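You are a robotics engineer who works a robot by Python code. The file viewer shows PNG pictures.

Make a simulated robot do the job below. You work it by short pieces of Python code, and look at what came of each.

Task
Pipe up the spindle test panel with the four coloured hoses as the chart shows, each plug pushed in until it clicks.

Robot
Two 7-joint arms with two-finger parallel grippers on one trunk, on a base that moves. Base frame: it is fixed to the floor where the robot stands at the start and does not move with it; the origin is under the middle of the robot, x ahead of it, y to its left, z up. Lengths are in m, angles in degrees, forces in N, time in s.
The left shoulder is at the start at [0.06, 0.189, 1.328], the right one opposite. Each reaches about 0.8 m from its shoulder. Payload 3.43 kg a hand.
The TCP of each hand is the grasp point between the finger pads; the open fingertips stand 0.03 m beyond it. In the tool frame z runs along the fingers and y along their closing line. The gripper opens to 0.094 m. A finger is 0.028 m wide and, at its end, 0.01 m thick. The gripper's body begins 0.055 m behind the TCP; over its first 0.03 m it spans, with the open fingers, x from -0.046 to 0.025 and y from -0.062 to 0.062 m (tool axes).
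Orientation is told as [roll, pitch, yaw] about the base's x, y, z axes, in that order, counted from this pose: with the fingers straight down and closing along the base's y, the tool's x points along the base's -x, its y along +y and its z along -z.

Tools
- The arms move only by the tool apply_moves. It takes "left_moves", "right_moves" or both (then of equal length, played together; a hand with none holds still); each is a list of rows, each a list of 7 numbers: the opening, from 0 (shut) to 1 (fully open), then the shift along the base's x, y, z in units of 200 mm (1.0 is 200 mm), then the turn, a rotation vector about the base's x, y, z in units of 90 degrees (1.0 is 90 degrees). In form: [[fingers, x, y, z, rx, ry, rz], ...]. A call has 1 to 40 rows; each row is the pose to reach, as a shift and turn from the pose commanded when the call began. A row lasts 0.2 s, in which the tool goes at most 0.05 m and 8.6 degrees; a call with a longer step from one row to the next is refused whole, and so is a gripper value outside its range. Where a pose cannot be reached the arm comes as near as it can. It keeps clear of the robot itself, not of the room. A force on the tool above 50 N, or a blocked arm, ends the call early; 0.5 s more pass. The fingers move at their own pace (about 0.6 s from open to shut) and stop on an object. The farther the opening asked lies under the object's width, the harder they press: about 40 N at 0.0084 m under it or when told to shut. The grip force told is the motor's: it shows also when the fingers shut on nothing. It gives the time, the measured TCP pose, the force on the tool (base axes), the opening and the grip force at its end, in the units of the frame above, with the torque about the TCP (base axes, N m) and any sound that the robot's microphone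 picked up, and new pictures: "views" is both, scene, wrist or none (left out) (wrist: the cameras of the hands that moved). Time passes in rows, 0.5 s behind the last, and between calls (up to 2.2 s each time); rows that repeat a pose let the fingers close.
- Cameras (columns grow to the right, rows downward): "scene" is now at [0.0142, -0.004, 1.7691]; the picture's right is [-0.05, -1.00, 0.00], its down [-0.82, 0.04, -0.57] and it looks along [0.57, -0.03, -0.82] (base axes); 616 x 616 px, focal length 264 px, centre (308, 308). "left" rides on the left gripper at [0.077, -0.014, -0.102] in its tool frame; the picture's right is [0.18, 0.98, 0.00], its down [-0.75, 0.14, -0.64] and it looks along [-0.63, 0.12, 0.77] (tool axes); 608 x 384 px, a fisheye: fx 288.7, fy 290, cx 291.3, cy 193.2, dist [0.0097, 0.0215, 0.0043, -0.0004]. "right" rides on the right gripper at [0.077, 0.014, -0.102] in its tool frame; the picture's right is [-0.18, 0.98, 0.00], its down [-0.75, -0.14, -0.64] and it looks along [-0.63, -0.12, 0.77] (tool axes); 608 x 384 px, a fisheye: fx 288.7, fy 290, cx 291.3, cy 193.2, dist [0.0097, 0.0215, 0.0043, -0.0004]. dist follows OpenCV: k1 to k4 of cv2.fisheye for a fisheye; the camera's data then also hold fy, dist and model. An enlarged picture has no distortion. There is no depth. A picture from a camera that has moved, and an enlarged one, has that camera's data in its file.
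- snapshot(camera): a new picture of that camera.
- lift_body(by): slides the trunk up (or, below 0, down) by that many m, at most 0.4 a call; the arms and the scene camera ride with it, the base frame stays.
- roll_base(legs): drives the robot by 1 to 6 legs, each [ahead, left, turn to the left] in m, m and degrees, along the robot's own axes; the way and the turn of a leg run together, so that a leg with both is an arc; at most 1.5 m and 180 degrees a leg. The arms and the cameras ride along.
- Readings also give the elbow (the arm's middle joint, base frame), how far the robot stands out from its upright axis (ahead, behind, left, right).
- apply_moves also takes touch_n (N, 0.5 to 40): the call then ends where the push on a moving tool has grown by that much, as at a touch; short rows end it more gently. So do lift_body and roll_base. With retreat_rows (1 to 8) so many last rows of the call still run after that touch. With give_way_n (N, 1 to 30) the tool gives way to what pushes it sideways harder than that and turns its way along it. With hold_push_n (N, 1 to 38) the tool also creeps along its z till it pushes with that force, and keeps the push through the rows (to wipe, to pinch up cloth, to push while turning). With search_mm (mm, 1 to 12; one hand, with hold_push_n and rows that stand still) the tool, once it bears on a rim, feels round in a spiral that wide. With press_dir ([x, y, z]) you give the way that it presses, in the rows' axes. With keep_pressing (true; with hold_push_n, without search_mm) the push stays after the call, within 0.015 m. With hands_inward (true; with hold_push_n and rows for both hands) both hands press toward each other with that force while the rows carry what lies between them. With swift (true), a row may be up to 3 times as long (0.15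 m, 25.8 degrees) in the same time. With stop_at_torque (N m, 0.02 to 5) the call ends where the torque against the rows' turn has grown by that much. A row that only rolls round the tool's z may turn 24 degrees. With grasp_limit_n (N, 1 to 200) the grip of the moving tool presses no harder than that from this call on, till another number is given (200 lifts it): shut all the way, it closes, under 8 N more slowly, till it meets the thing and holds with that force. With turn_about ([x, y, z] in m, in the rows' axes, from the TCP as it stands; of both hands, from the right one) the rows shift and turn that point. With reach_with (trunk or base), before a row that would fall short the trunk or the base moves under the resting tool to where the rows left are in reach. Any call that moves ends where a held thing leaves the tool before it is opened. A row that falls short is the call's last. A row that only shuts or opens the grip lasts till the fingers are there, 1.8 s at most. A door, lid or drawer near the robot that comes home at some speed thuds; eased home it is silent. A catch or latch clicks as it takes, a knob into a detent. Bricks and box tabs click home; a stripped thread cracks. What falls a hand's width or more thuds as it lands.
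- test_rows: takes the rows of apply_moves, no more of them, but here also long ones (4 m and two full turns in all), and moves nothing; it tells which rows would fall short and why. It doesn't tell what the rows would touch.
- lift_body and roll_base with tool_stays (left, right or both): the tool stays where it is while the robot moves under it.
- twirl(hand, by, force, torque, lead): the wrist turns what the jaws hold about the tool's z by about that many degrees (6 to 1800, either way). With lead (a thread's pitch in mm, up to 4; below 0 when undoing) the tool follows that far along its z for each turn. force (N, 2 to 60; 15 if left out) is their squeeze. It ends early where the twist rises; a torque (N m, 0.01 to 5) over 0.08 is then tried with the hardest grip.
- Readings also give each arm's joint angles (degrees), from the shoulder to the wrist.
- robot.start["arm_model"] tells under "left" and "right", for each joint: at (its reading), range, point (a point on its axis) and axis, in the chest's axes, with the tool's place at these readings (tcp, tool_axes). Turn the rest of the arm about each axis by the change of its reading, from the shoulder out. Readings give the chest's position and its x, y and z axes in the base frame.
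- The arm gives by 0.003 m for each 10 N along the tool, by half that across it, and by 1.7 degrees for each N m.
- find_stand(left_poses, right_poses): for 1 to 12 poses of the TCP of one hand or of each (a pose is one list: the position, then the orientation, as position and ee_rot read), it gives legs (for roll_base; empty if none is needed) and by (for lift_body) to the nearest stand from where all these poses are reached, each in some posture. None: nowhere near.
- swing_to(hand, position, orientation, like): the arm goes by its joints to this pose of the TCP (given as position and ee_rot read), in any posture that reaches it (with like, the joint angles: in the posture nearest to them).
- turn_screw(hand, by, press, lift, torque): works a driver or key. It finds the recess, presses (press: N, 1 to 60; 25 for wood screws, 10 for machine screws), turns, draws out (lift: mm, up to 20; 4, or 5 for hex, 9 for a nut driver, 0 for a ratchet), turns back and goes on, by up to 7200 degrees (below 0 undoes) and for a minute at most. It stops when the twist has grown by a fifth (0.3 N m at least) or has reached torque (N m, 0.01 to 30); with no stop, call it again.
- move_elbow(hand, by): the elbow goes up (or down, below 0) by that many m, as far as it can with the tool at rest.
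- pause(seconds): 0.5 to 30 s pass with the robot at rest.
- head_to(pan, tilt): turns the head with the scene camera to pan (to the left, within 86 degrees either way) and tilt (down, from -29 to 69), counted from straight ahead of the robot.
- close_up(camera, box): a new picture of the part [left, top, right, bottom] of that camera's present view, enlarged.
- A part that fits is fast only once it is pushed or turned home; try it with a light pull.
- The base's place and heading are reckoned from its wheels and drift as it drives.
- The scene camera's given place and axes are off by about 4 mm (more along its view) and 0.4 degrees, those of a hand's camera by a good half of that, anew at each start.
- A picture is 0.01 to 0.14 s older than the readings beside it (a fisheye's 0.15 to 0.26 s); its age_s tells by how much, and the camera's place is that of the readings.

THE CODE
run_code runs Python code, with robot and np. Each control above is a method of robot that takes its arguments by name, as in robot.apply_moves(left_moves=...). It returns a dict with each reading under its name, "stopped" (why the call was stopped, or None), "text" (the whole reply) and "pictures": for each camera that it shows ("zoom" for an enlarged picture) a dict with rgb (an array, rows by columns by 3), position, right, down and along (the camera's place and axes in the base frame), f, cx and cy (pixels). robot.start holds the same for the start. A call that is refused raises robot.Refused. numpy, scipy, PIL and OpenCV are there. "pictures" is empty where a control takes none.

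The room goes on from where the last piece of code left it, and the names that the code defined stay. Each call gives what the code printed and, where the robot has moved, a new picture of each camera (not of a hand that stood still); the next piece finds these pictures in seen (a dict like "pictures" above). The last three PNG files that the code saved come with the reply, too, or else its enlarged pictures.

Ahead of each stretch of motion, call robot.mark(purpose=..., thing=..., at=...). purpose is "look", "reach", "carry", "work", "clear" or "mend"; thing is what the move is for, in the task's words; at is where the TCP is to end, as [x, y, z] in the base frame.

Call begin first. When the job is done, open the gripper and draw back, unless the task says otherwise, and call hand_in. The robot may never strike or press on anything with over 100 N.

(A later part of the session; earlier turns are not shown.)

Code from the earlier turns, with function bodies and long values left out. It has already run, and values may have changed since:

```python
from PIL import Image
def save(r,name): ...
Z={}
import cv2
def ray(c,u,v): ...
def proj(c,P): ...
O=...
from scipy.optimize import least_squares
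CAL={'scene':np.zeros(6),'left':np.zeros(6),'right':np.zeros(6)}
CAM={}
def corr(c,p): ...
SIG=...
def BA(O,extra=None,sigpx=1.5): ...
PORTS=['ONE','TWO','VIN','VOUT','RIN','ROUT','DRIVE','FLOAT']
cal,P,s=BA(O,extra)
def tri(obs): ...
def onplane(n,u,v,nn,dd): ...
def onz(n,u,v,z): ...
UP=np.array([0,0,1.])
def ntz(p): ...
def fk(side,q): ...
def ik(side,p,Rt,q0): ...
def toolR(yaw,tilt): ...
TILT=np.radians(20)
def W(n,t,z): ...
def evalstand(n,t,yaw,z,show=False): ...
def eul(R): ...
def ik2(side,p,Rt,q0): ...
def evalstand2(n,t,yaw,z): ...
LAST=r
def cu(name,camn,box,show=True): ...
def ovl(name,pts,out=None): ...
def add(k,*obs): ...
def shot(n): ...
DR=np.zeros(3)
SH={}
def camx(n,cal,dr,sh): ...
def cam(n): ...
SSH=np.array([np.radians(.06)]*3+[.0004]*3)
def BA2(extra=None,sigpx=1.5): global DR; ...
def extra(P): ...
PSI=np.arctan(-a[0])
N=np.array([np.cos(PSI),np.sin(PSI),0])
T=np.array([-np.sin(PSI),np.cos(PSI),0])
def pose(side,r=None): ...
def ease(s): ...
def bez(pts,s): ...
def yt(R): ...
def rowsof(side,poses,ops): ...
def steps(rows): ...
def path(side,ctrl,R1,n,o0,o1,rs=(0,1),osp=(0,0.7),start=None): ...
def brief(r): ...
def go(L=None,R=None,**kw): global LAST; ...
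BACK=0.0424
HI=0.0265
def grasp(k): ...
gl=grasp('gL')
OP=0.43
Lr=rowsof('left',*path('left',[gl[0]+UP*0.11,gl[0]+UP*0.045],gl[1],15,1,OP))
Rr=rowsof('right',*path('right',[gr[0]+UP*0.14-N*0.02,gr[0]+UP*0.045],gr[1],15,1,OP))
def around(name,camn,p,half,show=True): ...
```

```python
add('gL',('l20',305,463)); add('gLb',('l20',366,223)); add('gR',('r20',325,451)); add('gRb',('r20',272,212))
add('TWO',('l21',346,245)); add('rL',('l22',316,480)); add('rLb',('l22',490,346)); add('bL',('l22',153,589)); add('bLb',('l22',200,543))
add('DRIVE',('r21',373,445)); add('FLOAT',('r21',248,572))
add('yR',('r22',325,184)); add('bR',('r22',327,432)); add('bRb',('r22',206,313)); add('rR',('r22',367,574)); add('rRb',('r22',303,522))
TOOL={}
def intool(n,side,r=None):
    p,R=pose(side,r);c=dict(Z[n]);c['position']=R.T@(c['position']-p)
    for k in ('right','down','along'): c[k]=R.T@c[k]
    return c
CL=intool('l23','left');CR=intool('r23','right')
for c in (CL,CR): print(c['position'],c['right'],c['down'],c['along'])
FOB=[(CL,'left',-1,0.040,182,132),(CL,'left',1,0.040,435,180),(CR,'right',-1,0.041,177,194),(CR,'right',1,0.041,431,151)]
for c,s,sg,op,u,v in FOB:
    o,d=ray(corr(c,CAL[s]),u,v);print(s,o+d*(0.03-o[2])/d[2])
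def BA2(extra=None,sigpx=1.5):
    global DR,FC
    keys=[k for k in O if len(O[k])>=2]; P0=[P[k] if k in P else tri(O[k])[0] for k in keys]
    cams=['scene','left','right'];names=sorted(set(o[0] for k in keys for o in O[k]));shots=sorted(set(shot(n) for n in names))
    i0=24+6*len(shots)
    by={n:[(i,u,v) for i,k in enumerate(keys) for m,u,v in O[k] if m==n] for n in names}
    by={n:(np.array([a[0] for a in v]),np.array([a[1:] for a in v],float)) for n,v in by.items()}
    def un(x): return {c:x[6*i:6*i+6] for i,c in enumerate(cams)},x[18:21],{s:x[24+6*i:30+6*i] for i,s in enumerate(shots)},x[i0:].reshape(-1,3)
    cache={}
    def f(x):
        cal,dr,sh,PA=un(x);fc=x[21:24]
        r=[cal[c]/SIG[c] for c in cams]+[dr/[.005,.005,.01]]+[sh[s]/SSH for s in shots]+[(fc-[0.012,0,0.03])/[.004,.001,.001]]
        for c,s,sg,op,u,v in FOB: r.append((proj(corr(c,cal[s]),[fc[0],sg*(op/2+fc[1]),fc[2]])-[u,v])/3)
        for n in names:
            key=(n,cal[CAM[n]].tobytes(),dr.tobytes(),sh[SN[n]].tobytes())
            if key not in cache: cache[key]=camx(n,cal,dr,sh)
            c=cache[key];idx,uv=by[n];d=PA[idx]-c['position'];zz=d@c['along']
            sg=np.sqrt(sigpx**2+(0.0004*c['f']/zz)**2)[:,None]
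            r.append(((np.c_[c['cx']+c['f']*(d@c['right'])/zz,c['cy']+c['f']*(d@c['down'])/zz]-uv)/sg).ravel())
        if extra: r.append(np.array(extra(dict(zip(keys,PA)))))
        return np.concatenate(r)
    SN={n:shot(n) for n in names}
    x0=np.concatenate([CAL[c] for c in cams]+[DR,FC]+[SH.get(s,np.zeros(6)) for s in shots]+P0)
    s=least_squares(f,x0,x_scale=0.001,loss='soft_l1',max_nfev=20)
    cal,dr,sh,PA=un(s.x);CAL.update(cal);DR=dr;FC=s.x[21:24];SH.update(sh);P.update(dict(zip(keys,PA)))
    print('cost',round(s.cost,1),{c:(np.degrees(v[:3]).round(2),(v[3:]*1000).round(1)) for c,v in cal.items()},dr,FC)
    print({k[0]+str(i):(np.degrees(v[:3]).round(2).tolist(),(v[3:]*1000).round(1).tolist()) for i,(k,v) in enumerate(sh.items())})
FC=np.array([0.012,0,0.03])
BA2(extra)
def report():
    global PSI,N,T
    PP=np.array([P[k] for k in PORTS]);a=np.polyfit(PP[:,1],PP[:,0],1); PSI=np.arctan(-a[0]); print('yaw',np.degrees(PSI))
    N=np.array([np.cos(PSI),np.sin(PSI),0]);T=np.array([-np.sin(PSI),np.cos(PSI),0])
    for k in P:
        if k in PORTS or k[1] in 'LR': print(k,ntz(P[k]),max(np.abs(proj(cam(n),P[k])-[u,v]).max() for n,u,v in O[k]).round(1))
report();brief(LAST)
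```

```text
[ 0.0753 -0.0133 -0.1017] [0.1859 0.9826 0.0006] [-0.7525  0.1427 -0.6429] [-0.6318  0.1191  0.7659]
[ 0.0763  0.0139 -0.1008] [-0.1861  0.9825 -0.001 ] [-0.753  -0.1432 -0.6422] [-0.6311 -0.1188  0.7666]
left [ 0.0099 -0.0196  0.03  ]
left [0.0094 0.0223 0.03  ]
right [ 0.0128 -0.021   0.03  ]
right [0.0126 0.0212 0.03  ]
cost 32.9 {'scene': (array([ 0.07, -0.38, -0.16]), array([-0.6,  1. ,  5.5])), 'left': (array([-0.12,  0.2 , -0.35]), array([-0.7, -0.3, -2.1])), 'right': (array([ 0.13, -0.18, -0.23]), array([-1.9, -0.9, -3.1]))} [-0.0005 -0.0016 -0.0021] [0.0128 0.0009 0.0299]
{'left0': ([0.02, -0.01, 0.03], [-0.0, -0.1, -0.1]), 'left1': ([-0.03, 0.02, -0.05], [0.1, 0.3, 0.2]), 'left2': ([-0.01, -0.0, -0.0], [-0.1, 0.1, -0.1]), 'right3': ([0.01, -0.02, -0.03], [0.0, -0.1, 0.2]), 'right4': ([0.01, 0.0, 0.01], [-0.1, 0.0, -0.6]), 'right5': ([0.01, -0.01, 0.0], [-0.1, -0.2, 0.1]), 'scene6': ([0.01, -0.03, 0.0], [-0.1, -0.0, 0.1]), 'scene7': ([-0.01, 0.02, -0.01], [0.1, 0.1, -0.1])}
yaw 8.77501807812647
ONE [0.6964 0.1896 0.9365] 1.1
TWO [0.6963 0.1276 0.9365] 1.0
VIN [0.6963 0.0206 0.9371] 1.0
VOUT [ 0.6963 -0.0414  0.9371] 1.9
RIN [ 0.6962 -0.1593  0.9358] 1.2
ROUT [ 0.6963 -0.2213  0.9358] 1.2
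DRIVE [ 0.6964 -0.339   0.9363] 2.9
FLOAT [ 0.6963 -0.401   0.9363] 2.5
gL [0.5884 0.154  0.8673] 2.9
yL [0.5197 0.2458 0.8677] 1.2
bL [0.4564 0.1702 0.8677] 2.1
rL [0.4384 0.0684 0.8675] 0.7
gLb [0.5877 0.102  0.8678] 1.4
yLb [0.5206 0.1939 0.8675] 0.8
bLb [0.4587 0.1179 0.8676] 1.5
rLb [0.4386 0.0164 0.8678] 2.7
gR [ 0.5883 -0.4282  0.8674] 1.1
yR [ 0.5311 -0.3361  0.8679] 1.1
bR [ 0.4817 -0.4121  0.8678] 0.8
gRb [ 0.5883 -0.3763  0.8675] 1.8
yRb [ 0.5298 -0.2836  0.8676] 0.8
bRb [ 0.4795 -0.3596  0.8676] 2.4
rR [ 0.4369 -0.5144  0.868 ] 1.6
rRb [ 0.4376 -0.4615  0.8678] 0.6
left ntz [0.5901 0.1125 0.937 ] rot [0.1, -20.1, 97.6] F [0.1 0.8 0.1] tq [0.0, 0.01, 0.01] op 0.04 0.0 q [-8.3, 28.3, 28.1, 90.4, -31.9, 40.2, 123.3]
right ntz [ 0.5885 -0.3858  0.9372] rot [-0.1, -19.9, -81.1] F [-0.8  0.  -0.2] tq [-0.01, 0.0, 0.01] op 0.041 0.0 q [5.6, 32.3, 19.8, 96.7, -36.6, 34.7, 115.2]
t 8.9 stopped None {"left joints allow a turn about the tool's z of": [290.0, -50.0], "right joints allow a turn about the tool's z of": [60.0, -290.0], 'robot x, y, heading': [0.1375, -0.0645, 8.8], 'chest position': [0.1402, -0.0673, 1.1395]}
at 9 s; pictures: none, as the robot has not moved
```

```python
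ZP=0.8677
def grasp(k):
    d=P[k]-P[k+'b'];d[2]=0;d/=np.linalg.norm(d)
    return np.array([P[k][0],P[k][1],ZP])-d*BACK+UP*HI,toolR(np.arctan2(d[1],d[0]),TILT)
gl=grasp('gL');gr=grasp('gR')
def down(side,g,n=6,op=OP):
    return rowsof(side,*path(side,[g[0]+UP*0.02,g[0]],g[1],n,op,op,rs=(0,0.6)))
go(down('left',gl),down('right',gr),touch_n=4)
print(ntz(gl[0]),ntz(gr[0]))
around('l30','left',(P['gL']+P['gLb'])/2,70);around('r30','right',(P['gR']+P['gRb'])/2,70)
ovl('l30',P);ovl('r30',P)
for n,s in (('l30','left'),('r30','right')): print(intool(n,s)['position'])
```

```text
left ntz [0.5881 0.1124 0.8944] rot [-0.1, -19.6, 98.2] F [-0.3  0.3  0.4] tq [0.0, -0.05, 0.0] op 0.04 0.1 q [-8.1, 33.0, 31.2, 87.9, -35.0, 35.6, 127.9]
right ntz [ 0.5875 -0.3868  0.8943] rot [-0.1, -20.0, -81.2] F [ 0.8 -0.5 -0.5] tq [0.04, 0.0, 0.01] op 0.041 0.0 q [5.8, 36.9, 23.4, 93.6, -41.7, 30.7, 121.1]
t 11.0 stopped None {"left joints allow a turn about the tool's z of": [300.0, -50.0], "right joints allow a turn about the tool's z of": [50.0, -290.0], 'robot x, y, heading': [0.1375, -0.0645, 8.8], 'chest position': [0.1405, -0.0673, 1.1395]}
[0.5878 0.1116 0.8942] [ 0.5883 -0.3858  0.8942]
l30 {'gL': (273.6, 417.7), 'gLb': (346.0, 180.5), 'yLb': (598.6, 585.3)}
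r30 {'gR': (328.7, 420.7), 'gRb': (267.9, 182.2)}
[ 0.0764 -0.0145 -0.1014]
[ 0.0754  0.0147 -0.1019]
at 11 s; pictures: scene, right, left, l30.png, r30.png
```

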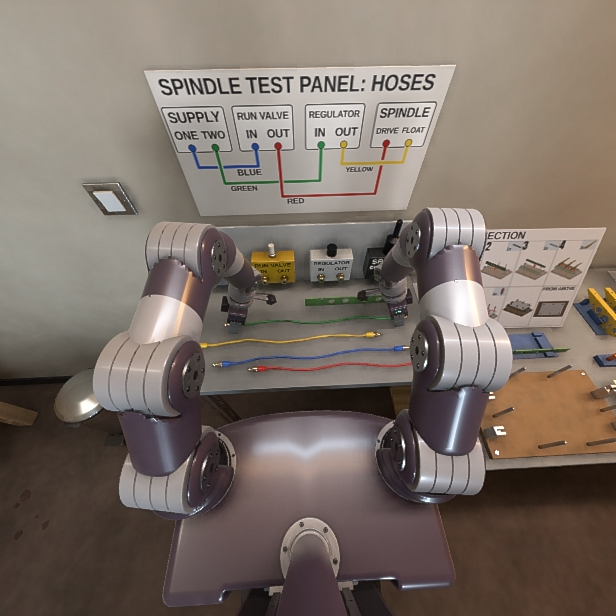

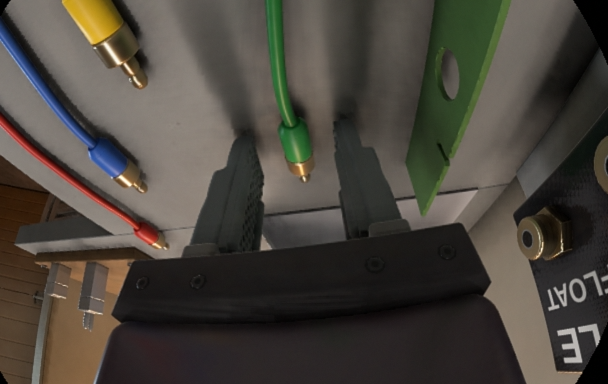

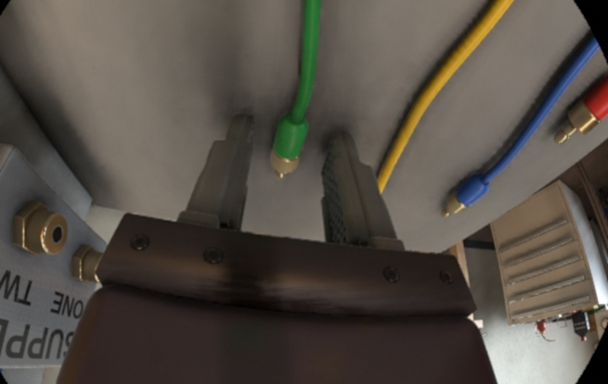

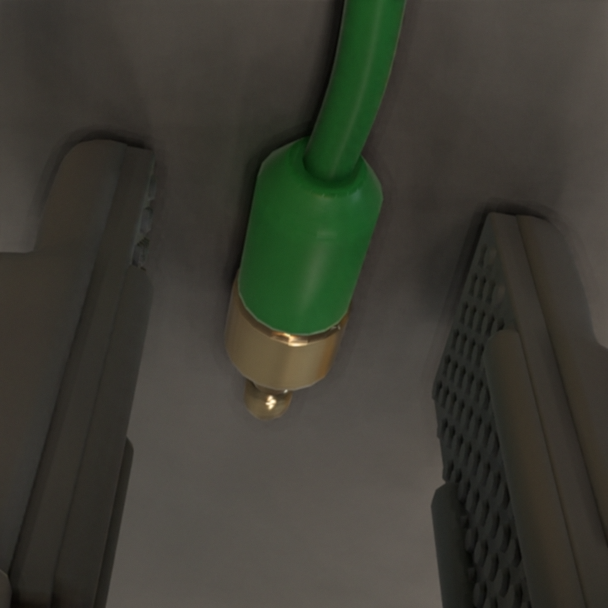

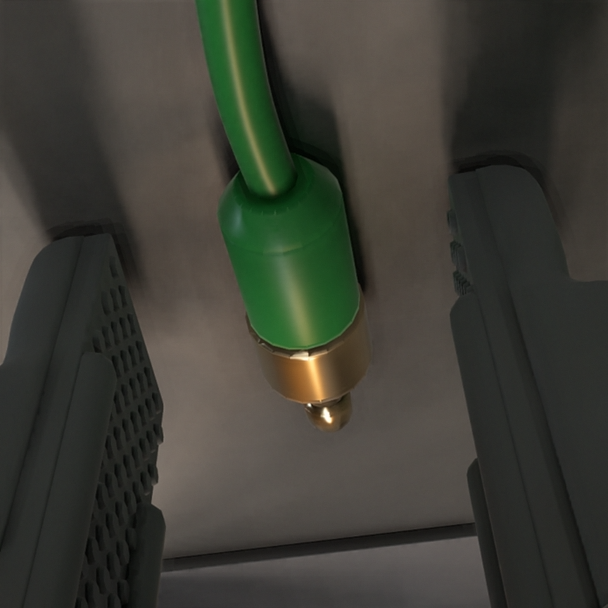

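```python
add('gL',('l30',267,408)); add('gLb',('l30',334,163)); add('gR',('r30',329,420)); add('gRb',('r30',269,180))
cu('l31','left',[0,180,120,300],False);cu('r31','right',[490,150,608,280],False)
shut=[[0,0,0,0,0,0,0]]
go(shut,shut)
around('l32','left',(P['gL']+P['gLb'])/2,50);around('r32','right',(P['gR']+P['gRb'])/2,50)
ovl('l32',P);ovl('r32',P)
GL=LAST
for n,s in (('l32','left'),('r32','right')): print(intool(n,s)['position'])
im=np.hstack([Z['l31']['rgb'],Z['r31']['rgb']]);Image.fromarray(im).save('pp.png');ovl('l31',P);ovl('r31',P)
```

```text
left ntz [0.588  0.1129 0.8941] rot [-0.1, -19.6, 98.2] F [-0.4  0.5  0.3] tq [-0.03, 0.03, -0.03] op 0.0144 40.5 q [-8.1, 33.0, 31.3, 87.8, -35.0, 35.6, 127.8]
right ntz [ 0.5875 -0.3872  0.8942] rot [0.0, -19.8, -81.1] F [0.4 0.8 0.6] tq [0.04, 0.01, -0.01] op 0.0141 40.2 q [5.9, 37.0, 23.3, 93.6, -41.5, 30.7, 120.9]
t 11.7 stopped None {"left joints allow a turn about the tool's z of": [300.0, -50.0], "right joints allow a turn about the tool's z of": [50.0, -290.0], 'robot x, y, heading': [0.1375, -0.0645, 8.8], 'chest position': [0.1405, -0.0673, 1.1395]}
l32 {'gL': (259.2, 457.9), 'gLb': (363.1, 115.7)}
r32 {'gR': (342.0, 461.7), 'gRb': (254.7, 118.5)}
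[ 0.0765 -0.0146 -0.1014]
[ 0.0757  0.015  -0.1018]
l31 {'ONE': (550.0, 353.0), 'TWO': (370.1, 271.8)}
r31 {'FLOAT': (143.2, 354.2)}
at 12 s; pictures: scene, right, left, l32.png, r32.png, pp.png
```

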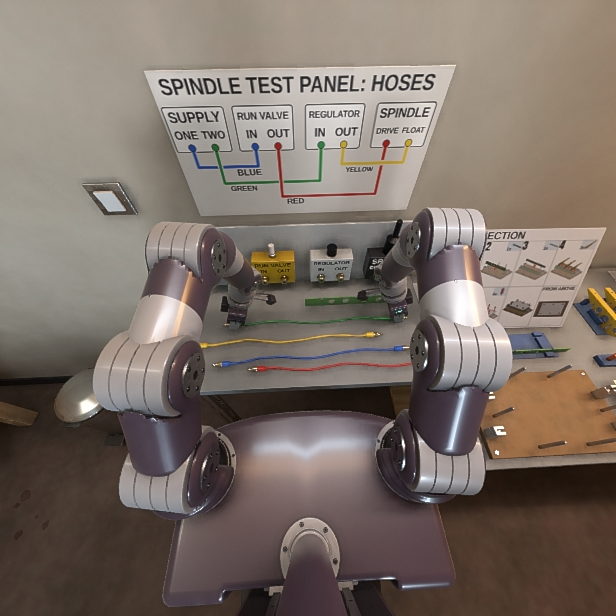

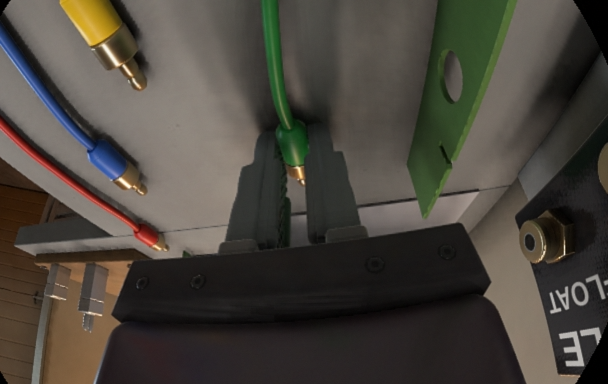

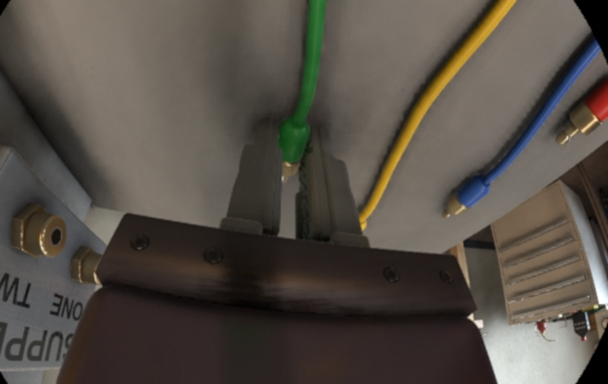

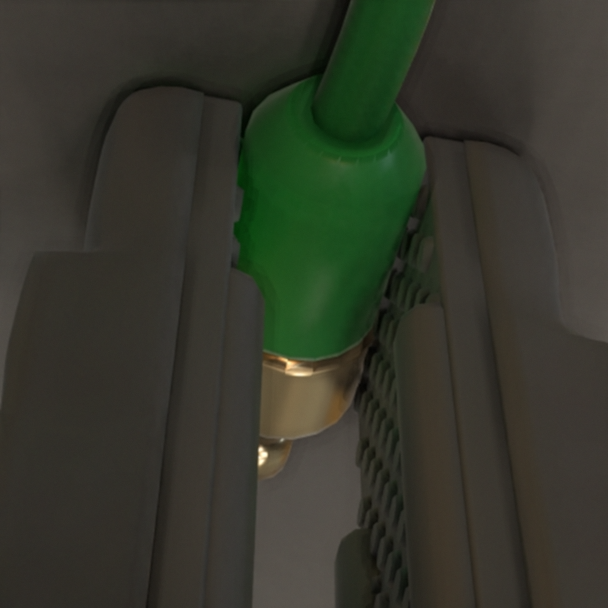

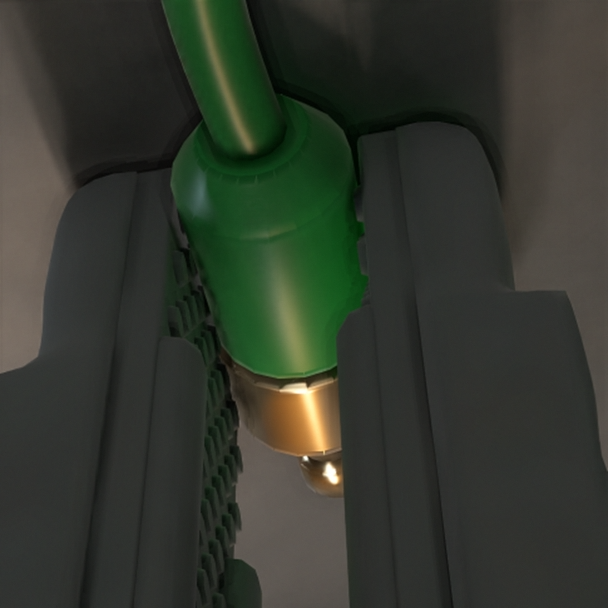

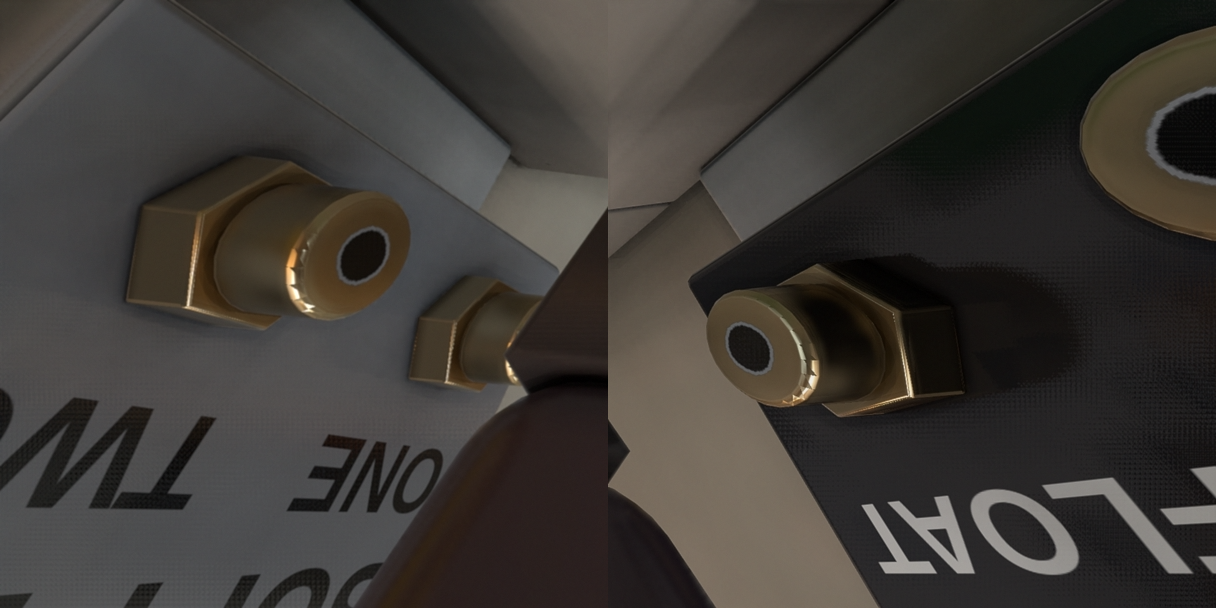

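```python
add('TWO',('l31',364,255)); add('FLOAT',('r31',141,349))
SSH=np.array([np.radians(.1)]*3+[.0007]*3)
RISE=0.0688;NPORT=0.6963
def carry(side,port,n,gap=0.012,zup=0.10,zmid=0.05,nback=0.0,tf=(0.08,0.75),rs=(0.02,0.88)):
    p0=ntz(pose(side)[0]);p1=np.array([ntz(P[port])[0]-gap-BACK,ntz(P[port])[1],ZP+HI+RISE])
    dt=p1[1]-p0[1];dn=p1[0]-p0[0]
    ctrl=[W(p0[0]-nback,p0[1]+tf[0]*dt,p0[2]+zup),W(p0[0]+0.2*dn-nback,p0[1]+tf[1]*dt,p1[2]+zmid),W(p1[0]-0.025,p1[1],p1[2]),W(*p1)]
    return path(side,ctrl,toolR(PSI,TILT),n,0,0,rs=rs)
pl=carry('left','TWO',18);pr=carry('right','RIN',18)
Lr=rowsof('left',*pl);Rr=rowsof('right',*pr)
print(steps(Lr),steps(Rr));tr=robot.test_rows(left_moves=Lr,right_moves=Rr)['text'];print(tr)
assert 'every row' in tr
robot.mark(purpose='carry',thing='green hose to SUPPLY TWO and REGULATOR IN',at=[float(v) for v in pl[0][-1][0]])
go(Lr,Rr)
around('l40','left',P['TWO'],50);around('r40','right',P['RIN'],50)
ovl('l40',{k:P[k] for k in PORTS});ovl('r40',{k:P[k] for k in PORTS})
cu('s40','scene',[200,220,400,420])
```

```text
(np.float64(0.0146), np.float64(7.3)) (np.float64(0.0246), np.float64(7.4))
every row is in reach
left ntz [0.6413 0.1278 0.9642] rot [-0.4, -20.4, 8.9] F [-0.1  0.7 -0.6] tq [0.03, 0.0, 0.04] op 0.0144 39.8 q [4.0, 31.2, 10.4, 107.8, 9.1, 10.3, -12.5]
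right ntz [ 0.64   -0.1594  0.9624] rot [-0.1, -20.2, 8.2] F [1.3 0.9 0.7] tq [-0.03, -0.01, -0.02] op 0.0141 40.1 q [-17.1, 33.2, 10.6, 103.0, -23.9, 15.2, 39.7]
t 16.5 stopped None {"left joints allow a turn about the tool's z of": [160.0, -180.0], "right joints allow a turn about the tool's z of": [140.0, -210.0], 'robot x, y, heading': [0.1375, -0.0645, 8.8], 'chest position': [0.141, -0.0653, 1.1393]}
l40 {'TWO': (308.6, 305.3)}
r40 {'RIN': (297.8, 302.8)}
at 16 s; pictures: scene, right, left, l40.png, r40.png, s40.png
```

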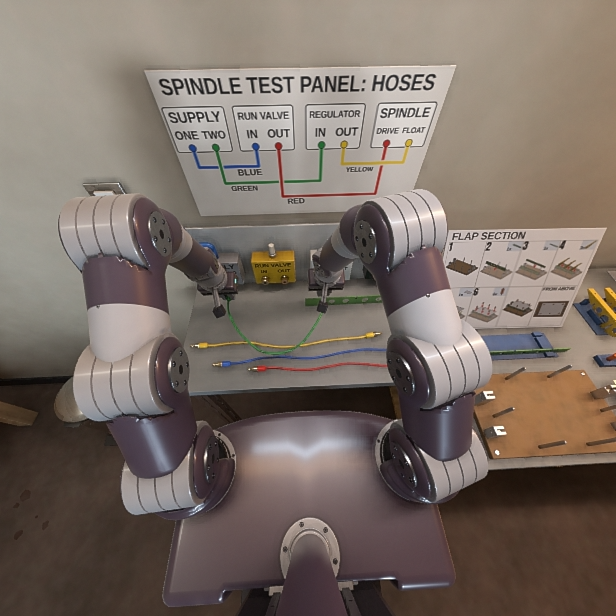

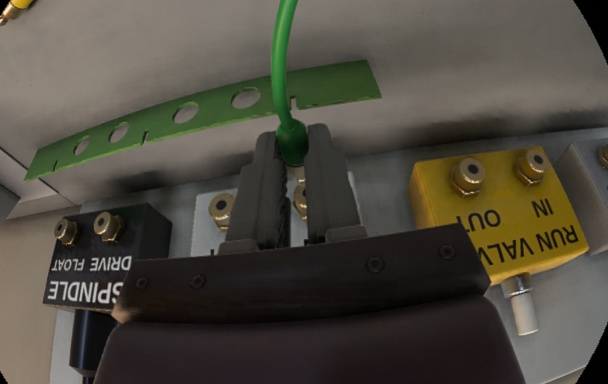

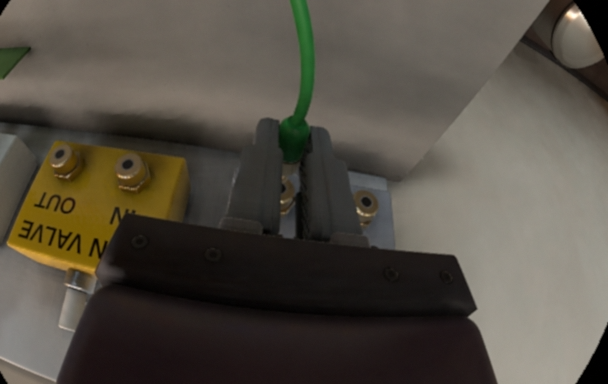

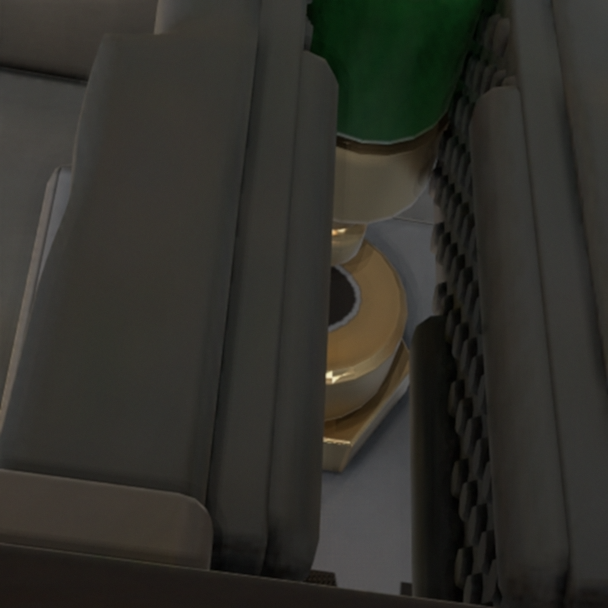

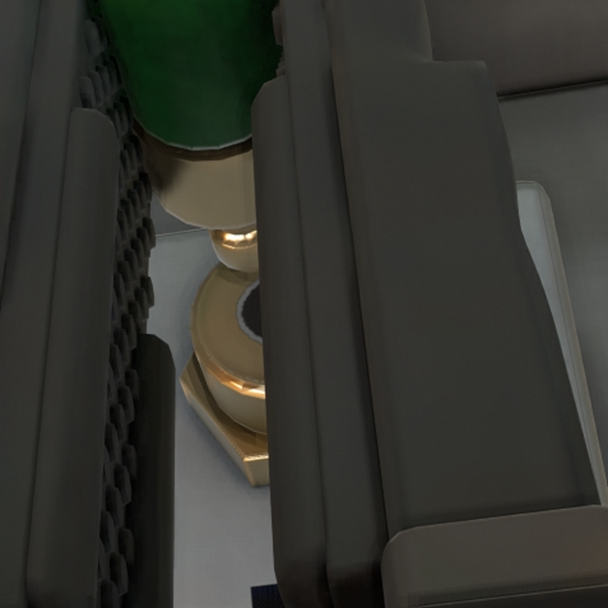

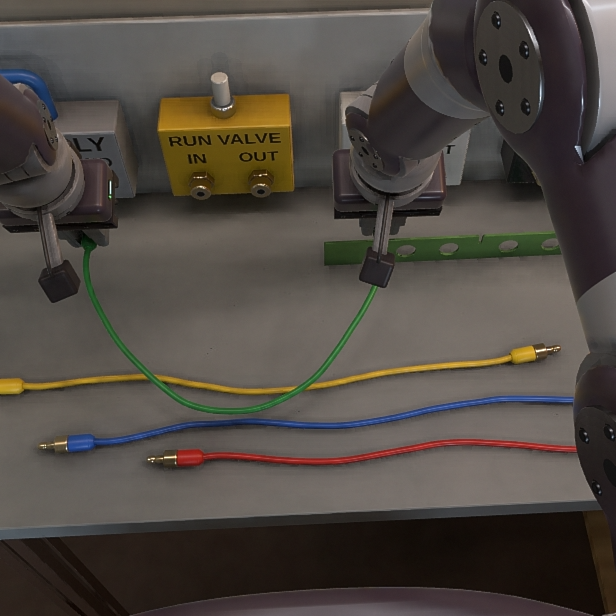

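```python
from scipy import ndimage as ndi
cnt=[0]
def findport(camn,k,half=None):
    c=corr(robot.snapshot(camera=camn)['pictures'][camn],CAL[camn]);u,v=proj(c,P[k]);h,w=c['rgb'].shape[:2]
    if (P[k]-c['position'])@c['along']<0.03 or not(12<u<w-12 and 12<v<h-12): return None
    half=half or 25
    u=np.clip(u,half,w-half);v=np.clip(v,half,h-half);cnt[0]+=1;n='%sp%d'%(camn[0],cnt[0])
    cu(n,camn,[u-half,v-half,u+half,v+half],False)
    c=cam(n);pu=proj(c,P[k]);im=Z[n]['rgb'].astype(float)
    # ring of the hole as it should look; slide it for the best dark-inside, light-ring fit
    a=np.linspace(0,2*np.pi,48,endpoint=False)
    ring=lambda r:np.array([proj(c,P[k]+r*(np.cos(x)*T+np.sin(x)*UP)) for x in a])-pu
    g=ndi.gaussian_filter(im[...,2],1.0)
    best=None
    for r0 in (0.0030,0.0032,0.0034):
        ri,ro=ring(r0-0.00045),ring(r0+0.0002)
        du,dv=np.meshgrid(np.arange(-45,45.1,1.0),np.arange(-45,45.1,1.0))
        def samp(rr): return ndi.map_coordinates(g,[pu[1]-.5+dv[...,None]+rr[:,1],pu[0]-.5+du[...,None]+rr[:,0]],order=1,mode='nearest')
        sc=np.clip(samp(ro)-samp(ri),-10,30).mean(-1)
        i=np.unravel_index(np.argmax(sc),sc.shape)
        if best is None or sc[i]>best[0]: best=(sc[i],pu[0]+du[i],pu[1]+dv[i],r0)
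    vis=Z[n]['rgb'].copy();vis=np.clip(vis*1.5,0,255).astype(np.uint8)
    for q in ring(best[3])[::2]: cv2.circle(vis,(int(best[1]+q[0]),int(best[2]+q[1])),2,(255,0,255),-1)
    cv2.putText(vis,'%s %s %.0f'%(camn,k,best[0]),(5,40),0,1.3,(0,255,0),3)
    return n,best,vis,pu
def scan(lst):
    out={};tiles=[]
    for camn,k in lst:
        f=findport(camn,k)
        if f: out[camn,k]=f;tiles.append(cv2.resize(f[2],(304,304),interpolation=cv2.INTER_AREA));print(camn,k,f[0],np.round(f[1],4),'off',(np.array(f[1][1:3])-f[3]).round(1))
    while len(tiles)%4: tiles.append(np.zeros((304,304,3),np.uint8))
    Image.fromarray(np.vstack([np.hstack(tiles[i:i+4]) for i in range(0,len(tiles),4)])).save('scan.png');return out
SC=scan([('left',k) for k in ('ONE','TWO','VIN','VOUT')]+[('right',k) for k in ('VIN','VOUT','RIN','ROUT','DRIVE','FLOAT')])
```

```text
left ONE lp1 [ 13.7616 299.6142 281.3595   0.0034] off [ -2. -18.]
left TWO lp2 [ 13.6797 333.1459 292.6222   0.0034] off [ 26. -12.]
left VIN lp3 [ 13.3405 342.186  297.358    0.0034] off [ 23. -21.]
left VOUT lp4 [ 13.5343 362.3982 298.1779   0.0034] off [ 24. -20.]
right VIN rp5 [ 13.2261 230.8271 319.0445   0.0034] off [-38.   1.]
right VOUT rp6 [ 12.9872 262.1676 304.7234   0.0034] off [-18.  -6.]
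right RIN rp7 [ 12.8275 260.9493 311.9419   0.0032] off [-40.  10.]
right ROUT rp8 [ 13.2755 275.8903 308.5221   0.0034] off [-36.  11.]
right DRIVE rp9 [ 14.1548 314.5771 288.7095   0.0034] off [-14.  -5.]
right FLOAT rp10 [ 14.2531 315.1267 286.9029   0.0034] off [-11.  -4.]
at 16 s; pictures: scan.png
```

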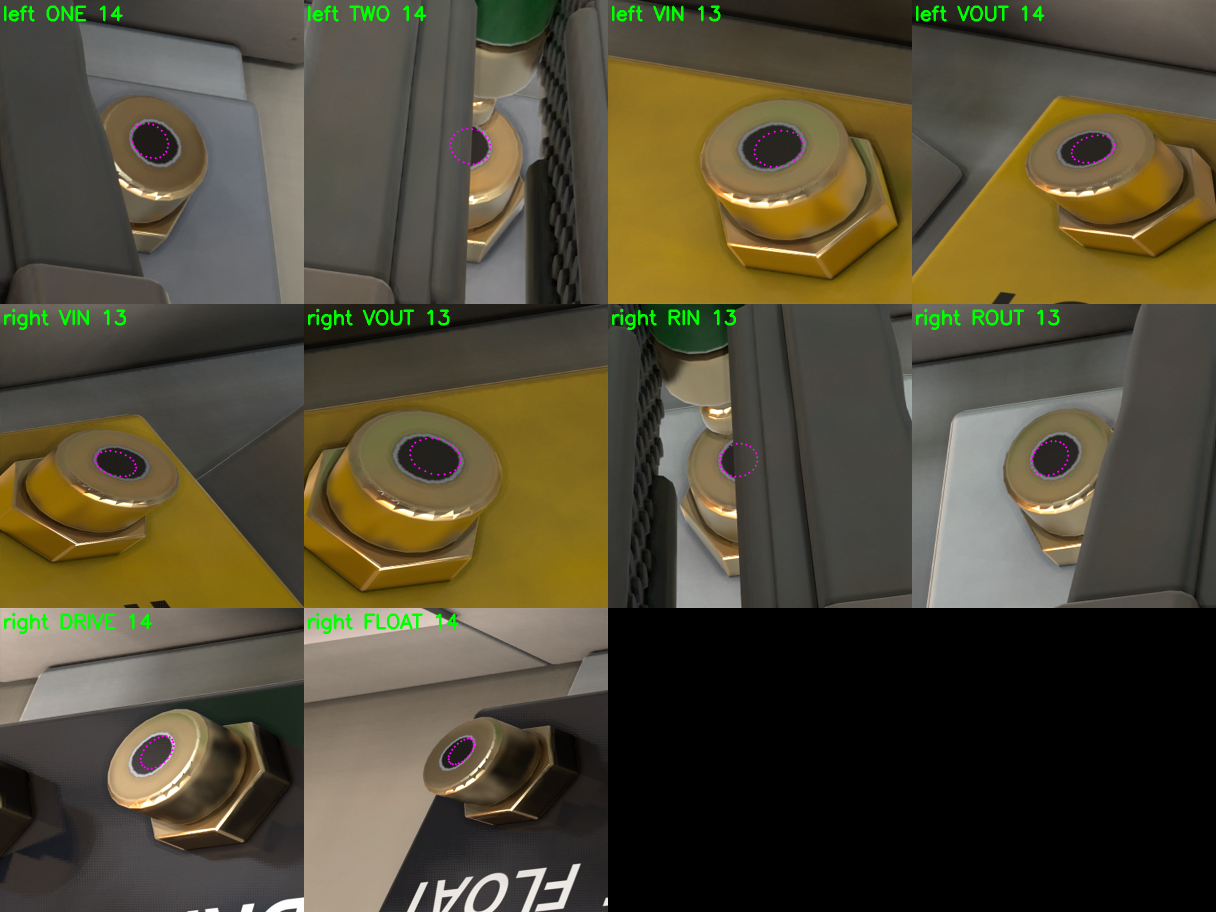

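```python
def fitring(n,k,radii=(0.0038,0.0040,0.0042),rng=60):
    c=cam(n);pu=proj(c,P[k]);im=Z[n]['rgb'].astype(float)
    a=np.linspace(0,2*np.pi,48,endpoint=False)
    ring=lambda r:np.array([proj(c,P[k]+r*(np.cos(x)*T+np.sin(x)*UP)) for x in a])-pu
    g=ndi.gaussian_filter(im[...,2],1.0);best=None
    for r0 in radii:
        ri,ro=ring(r0-0.0003),ring(r0+0.0002)
        du,dv=np.meshgrid(np.arange(-rng,rng+.1,1.0),np.arange(-rng,rng+.1,1.0))
        def samp(rr): return ndi.map_coordinates(g,[pu[1]-.5+dv[...,None]+rr[:,1],pu[0]-.5+du[...,None]+rr[:,0]],order=1,mode='nearest')
        sc=np.clip(samp(ro)-samp(ri),-10,60).mean(-1)
        i=np.unravel_index(np.argmax(sc),sc.shape)
        if best is None or sc[i]>best[0]: best=(sc[i],pu[0]+du[i],pu[1]+dv[i],r0)
    vis=np.clip(Z[n]['rgb']*1.5,0,255).astype(np.uint8)
    for q in ring(best[3])[::2]: cv2.circle(vis,(int(best[1]+q[0]),int(best[2]+q[1])),2,(255,0,255),-1)
    cv2.putText(vis,'%s %s %.0f'%(CAM[n],k,best[0]),(5,40),0,1.3,(0,255,0),3)
    return n,best,vis,pu
def findport(camn,k,half=25):
    c=corr(robot.snapshot(camera=camn)['pictures'][camn],CAL[camn]);u,v=proj(c,P[k]);h,w=c['rgb'].shape[:2]
    if (P[k]-c['position'])@c['along']<0.03 or not(12<u<w-12 and 12<v<h-12): return None
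    u=np.clip(u,half,w-half);v=np.clip(v,half,h-half);cnt[0]+=1;n='%sp%d'%(camn[0],cnt[0])
    cu(n,camn,[u-half,v-half,u+half,v+half],False)
    return fitring(n,k)
SC=scan([('left',k) for k in ('ONE','TWO','VIN','VOUT')]+[('right',k) for k in ('VIN','VOUT','RIN','ROUT','DRIVE','FLOAT')])
```

```text
left ONE lp11 [ 55.5862 310.6142 285.3595   0.0042] off [  9. -14.]
left TWO lp12 [ 23.5364 325.1459 291.6222   0.0038] off [ 18. -13.]
left VIN lp13 [ 44.992  329.186  293.358    0.0042] off [ 10. -25.]
left VOUT lp14 [ 42.5112 349.3982 298.1779   0.0042] off [ 11. -20.]
right VIN rp15 [ 42.96   242.8271 318.0445   0.0042] off [-26.   0.]
right VOUT rp16 [ 56.3184 248.1676 308.7234   0.0042] off [-32.  -2.]
right RIN rp17 [ 21.6799 270.9493 310.9419   0.0038] off [-30.   9.]
right ROUT rp18 [ 53.8365 287.8903 303.5221   0.0042] off [-24.   6.]
right DRIVE rp19 [ 59.5028 303.5771 292.7095   0.0042] off [-25.  -1.]
right FLOAT rp20 [ 51.7205 307.1267 289.9029   0.0042] off [-19.  -1.]
at 16 s; pictures: scan.png
```

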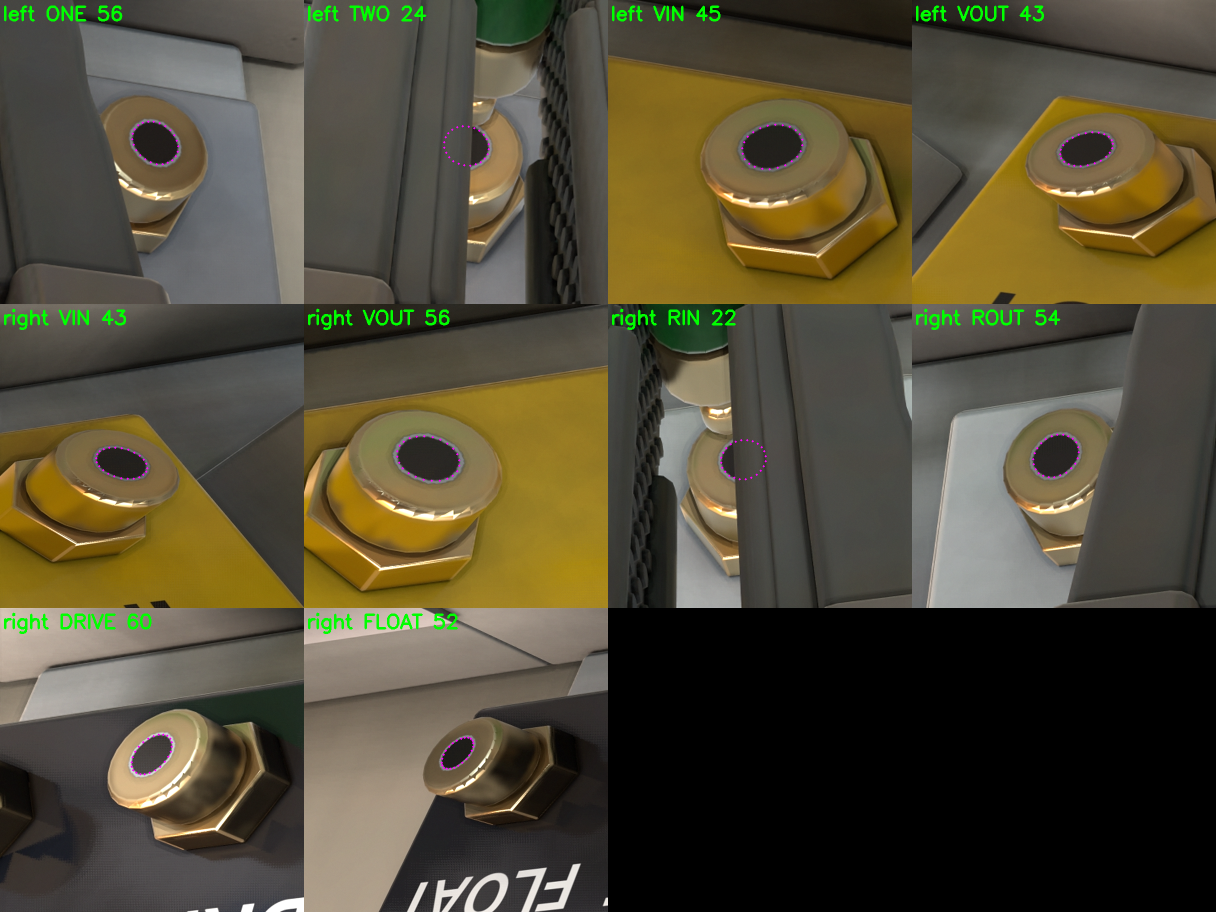

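```python
for (camn,k),f in SC.items():
    if f[1][0]>35: add(k,(f[0],f[1][1],f[1][2]))
_e0=extra
def extra2(P):
    r=_e0(P);z=np.array([P[k][2] for k in PORTS]);return r+list((z-z.mean())/0.0003)
import inspect
def BA2(extra=None,sigpx=1.5,nfev=15):
    global DR,FC
    keys=[k for k in O if len(O[k])>=2]; P0=[P[k] if k in P else tri(O[k])[0] for k in keys]
    cams=['scene','left','right'];names=sorted(set(o[0] for k in keys for o in O[k]));shots=sorted(set(shot(n) for n in names))
    i0=24+6*len(shots)
    by={n:[(i,u,v) for i,k in enumerate(keys) for m,u,v in O[k] if m==n] for n in names}
    by={n:(np.array([a[0] for a in v]),np.array([a[1:] for a in v],float)) for n,v in by.items()}
    def un(x): return {c:x[6*i:6*i+6] for i,c in enumerate(cams)},x[18:21],{s:x[24+6*i:30+6*i] for i,s in enumerate(shots)},x[i0:].reshape(-1,3)
    cache={}
    def f(x):
        cal,dr,sh,PA=un(x);fc=x[21:24]
        r=[cal[c]/SIG[c] for c in cams]+[dr/[.005,.005,.01]]+[sh[s]/SSH for s in shots]+[(fc-[0.012,0,0.03])/[.004,.001,.001]]
        for c,s,sg,op,u,v in FOB: r.append((proj(corr(c,cal[s]),[fc[0],sg*(op/2+fc[1]),fc[2]])-[u,v])/5)
        for n in names:
            key=(n,cal[CAM[n]].tobytes(),dr.tobytes(),sh[SN[n]].tobytes())
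            if key not in cache: cache[key]=camx(n,cal,dr,sh)
            c=cache[key];idx,uv=by[n];d=PA[idx]-c['position'];zz=d@c['along']
            sg=np.sqrt(sigpx**2+((0.0001 if n[1]=='p' else 0.0004)*c['f']/zz)**2)[:,None]
            r.append(((np.c_[c['cx']+c['f']*(d@c['right'])/zz,c['cy']+c['f']*(d@c['down'])/zz]-uv)/sg).ravel())
        if extra: r.append(np.array(extra(dict(zip(keys,PA)))))
        return np.concatenate(r)
    SN={n:shot(n) for n in names}
    x0=np.concatenate([CAL[c] for c in cams]+[DR,FC]+[SH.get(s,np.zeros(6)) for s in shots]+P0)
    s=least_squares(f,x0,x_scale=0.001,loss='soft_l1',max_nfev=nfev)
    cal,dr,sh,PA=un(s.x);CAL.update(cal);DR=dr;FC=s.x[21:24];SH.update(sh);P.update(dict(zip(keys,PA)))
    print('cost',round(s.cost,1),{c:(np.degrees(v[:3]).round(2),(v[3:]*1000).round(1)) for c,v in cal.items()},dr,FC)
    print({k[0]+str(i):(np.degrees(v[:3]).round(2).tolist(),(v[3:]*1000).round(1).tolist()) for i,(k,v) in enumerate(sh.items())})
BA2(extra2);report()
def c2(n,p):
    c=cam(n);d=p-c['position'];return np.array([d@c['right'],d@c['down'],d@c['along']])
def c2w(n,q):
    c=cam(n);return c['position']+q[0]*c['right']+q[1]*c['down']+q[2]*c['along']
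ZPm=np.mean([P[k][2] for k in P if k[1] in 'LR']);print(ZPm)
for n0,n1,n2,uv,port in (('l30','l32','l40',(259,445),'TWO'),('r30','r32','r40',(333,464),'RIN')):
    SH[shot(n1)]=SH[shot(n0)]
    b=onz(n1,*uv,ZPm);q=c2(n1,b);w=c2w(n2,q)
    print(port,'ball in cam',q,'ball',ntz(w),'port-ball',ntz(P[port]-w),'pixel now',proj(cam(n2),w))
```

```text
cost 37.0 {'scene': (array([ 0.07, -0.36, -0.14]), array([-0.7,  0.8,  5.4])), 'left': (array([-0.09,  0.17, -0.37]), array([-0.6,  0.3, -1.9])), 'right': (array([ 0.09, -0.17, -0.23]), array([-1.7, -0.9, -2.7]))} [-0.0009 -0.0015 -0.0023] [0.0124 0.0008 0.0299]
{'left0': ([0.01, 0.01, 0.04], [0.0, -0.2, -0.0]), 'left1': ([-0.02, 0.03, -0.05], [0.1, 0.1, 0.2]), 'left2': ([-0.03, -0.02, -0.03], [-0.3, 0.6, 0.3]), 'left3': ([-0.0, -0.0, 0.01], [-0.5, -0.5, -0.4]), 'left4': ([-0.02, 0.02, -0.02], [0.7, 1.0, -0.1]), 'right5': ([0.01, -0.04, -0.03], [-0.1, -0.1, 0.1]), 'right6': ([0.01, -0.02, 0.02], [-0.4, -0.0, -1.1]), 'right7': ([0.02, 0.03, -0.05], [1.4, -0.4, 0.3]), 'right8': ([0.0, -0.01, -0.0], [-0.2, -0.4, 0.2]), 'right9': ([-0.0, -0.0, 0.02], [-0.1, 0.2, -0.2]), 'scene10': ([0.02, -0.04, -0.0], [-0.1, -0.1, 0.2]), 'scene11': ([-0.01, 0.01, -0.01], [0.1, 0.1, -0.1])}
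yaw 8.68479267091566
ONE [0.6972 0.1914 0.9357] 1.3
TWO [0.6971 0.1294 0.9357] 3.3
VIN [0.6972 0.0216 0.9358] 1.6
VOUT [ 0.6972 -0.0405  0.9358] 2.5
RIN [ 0.697  -0.1584  0.9357] 1.0
ROUT [ 0.6971 -0.2205  0.9357] 1.3
DRIVE [ 0.6971 -0.3384  0.9357] 2.8
FLOAT [ 0.6972 -0.4004  0.9357] 2.7
gL [0.5885 0.155  0.8673] 3.5
yL [0.5197 0.2467 0.8676] 1.2
bL [0.4564 0.171  0.8675] 2.0
rL [0.4385 0.0691 0.8673] 0.7
gLb [0.588  0.103  0.8674] 1.9
yLb [0.5206 0.1947 0.8673] 0.7
bLb [0.4588 0.1187 0.8674] 1.4
rLb [0.4387 0.0171 0.8677] 2.8
gR [ 0.5891 -0.4276  0.8674] 1.7
yR [ 0.5318 -0.3356  0.8677] 1.1
bR [ 0.4824 -0.4117  0.8676] 0.9
gRb [ 0.589  -0.3757  0.8674] 1.7
yRb [ 0.5304 -0.283   0.8674] 0.8
bRb [ 0.4802 -0.3592  0.8674] 2.3
rR [ 0.4377 -0.5141  0.8678] 1.6
rRb [ 0.4383 -0.4613  0.8676] 0.5
0.8750514856954169
TWO ball in cam [-0.0051 -0.0089  0.1647] ball [0.6706 0.1278 0.9442] port-ball [ 0.0265  0.0016 -0.0085] pixel now [332.5687 230.9883]
RIN ball in cam [ 0.0069 -0.0072  0.1658] ball [ 0.6711 -0.1589  0.9424] port-ball [ 0.026   0.0005 -0.0067] pixel now [247.3553 237.2086]
at 16 s; pictures: none, as the robot has not moved
```

```python
ZP=np.mean([P[k][2] for k in P if k[0] in 'gybr' and k[1] in 'LR']);print(ZP)
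BALL={};OFF={}
for side,n0,n1,n2,uv,port in (('left','l30','l32','l40',(259,445),'TWO'),('right','r30','r32','r40',(333,464),'RIN')):
    b=onz(n1,*uv,ZP);q=c2(n1,b);w=c2w(n2,q);BALL[side]=q;OFF[side]=ntz(P[port]-w)
    print(port,'ball in cam',q,'at grasp',ntz(b),'ball',ntz(w),'port-ball',OFF[side],'pixel now',proj(cam(n2),w), 'port px',proj(cam(n2),P[port]))
```

```text
0.8674732617131035
TWO ball in cam [-0.0056 -0.0096  0.1784] at grasp [0.5875 0.155  0.8675] ball [0.6821 0.1289 0.9368] port-ball [ 0.015   0.0005 -0.0011] pixel now [332.5687 230.9883] port px [317.0011 293.7338]
RIN ball in cam [ 0.0075 -0.0078  0.1798] at grasp [ 0.588  -0.428   0.8675] ball [ 0.6828 -0.16    0.9349] port-ball [0.0142 0.0016 0.0008] pixel now [247.3553 237.2086] port px [280.5797 308.0704]
at 16 s; pictures: none, as the robot has not moved
```

```python
def warp(src,dst):
    a,b=Z[src],Z[dst];s=b['f']/a['f']
    M=np.array([[s,0,b['cx']-s*a['cx']+0.5*s-0.5],[0,s,b['cy']-s*a['cy']+0.5*s-0.5]])
    return cv2.warpAffine(a['rgb'],M,(608,608),flags=cv2.INTER_CUBIC)
def grid(im):
    im=np.clip(im*1.6,0,255).astype(np.uint8).copy()
    for y in range(0,608,50): cv2.line(im,(0,y),(12,y),(255,255,0),1);cv2.line(im,(0,y),(607,y),(255,255,0),1) if y%100==0 else None
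    return im
Image.fromarray(np.hstack([grid(x)[:,180:480] for x in (warp('l30','l32'),Z['l32']['rgb'],warp('l40','l32'))])).save('cl.png')
Image.fromarray(np.hstack([grid(x)[:,130:430] for x in (warp('r30','r32'),Z['r32']['rgb'],warp('r40','r32'))])).save('cr.png')
print(Z['l32']['f'],Z['l30']['f'])
```

```text
1686.3 1173.2
at 16 s; pictures: cl.png, cr.png
```

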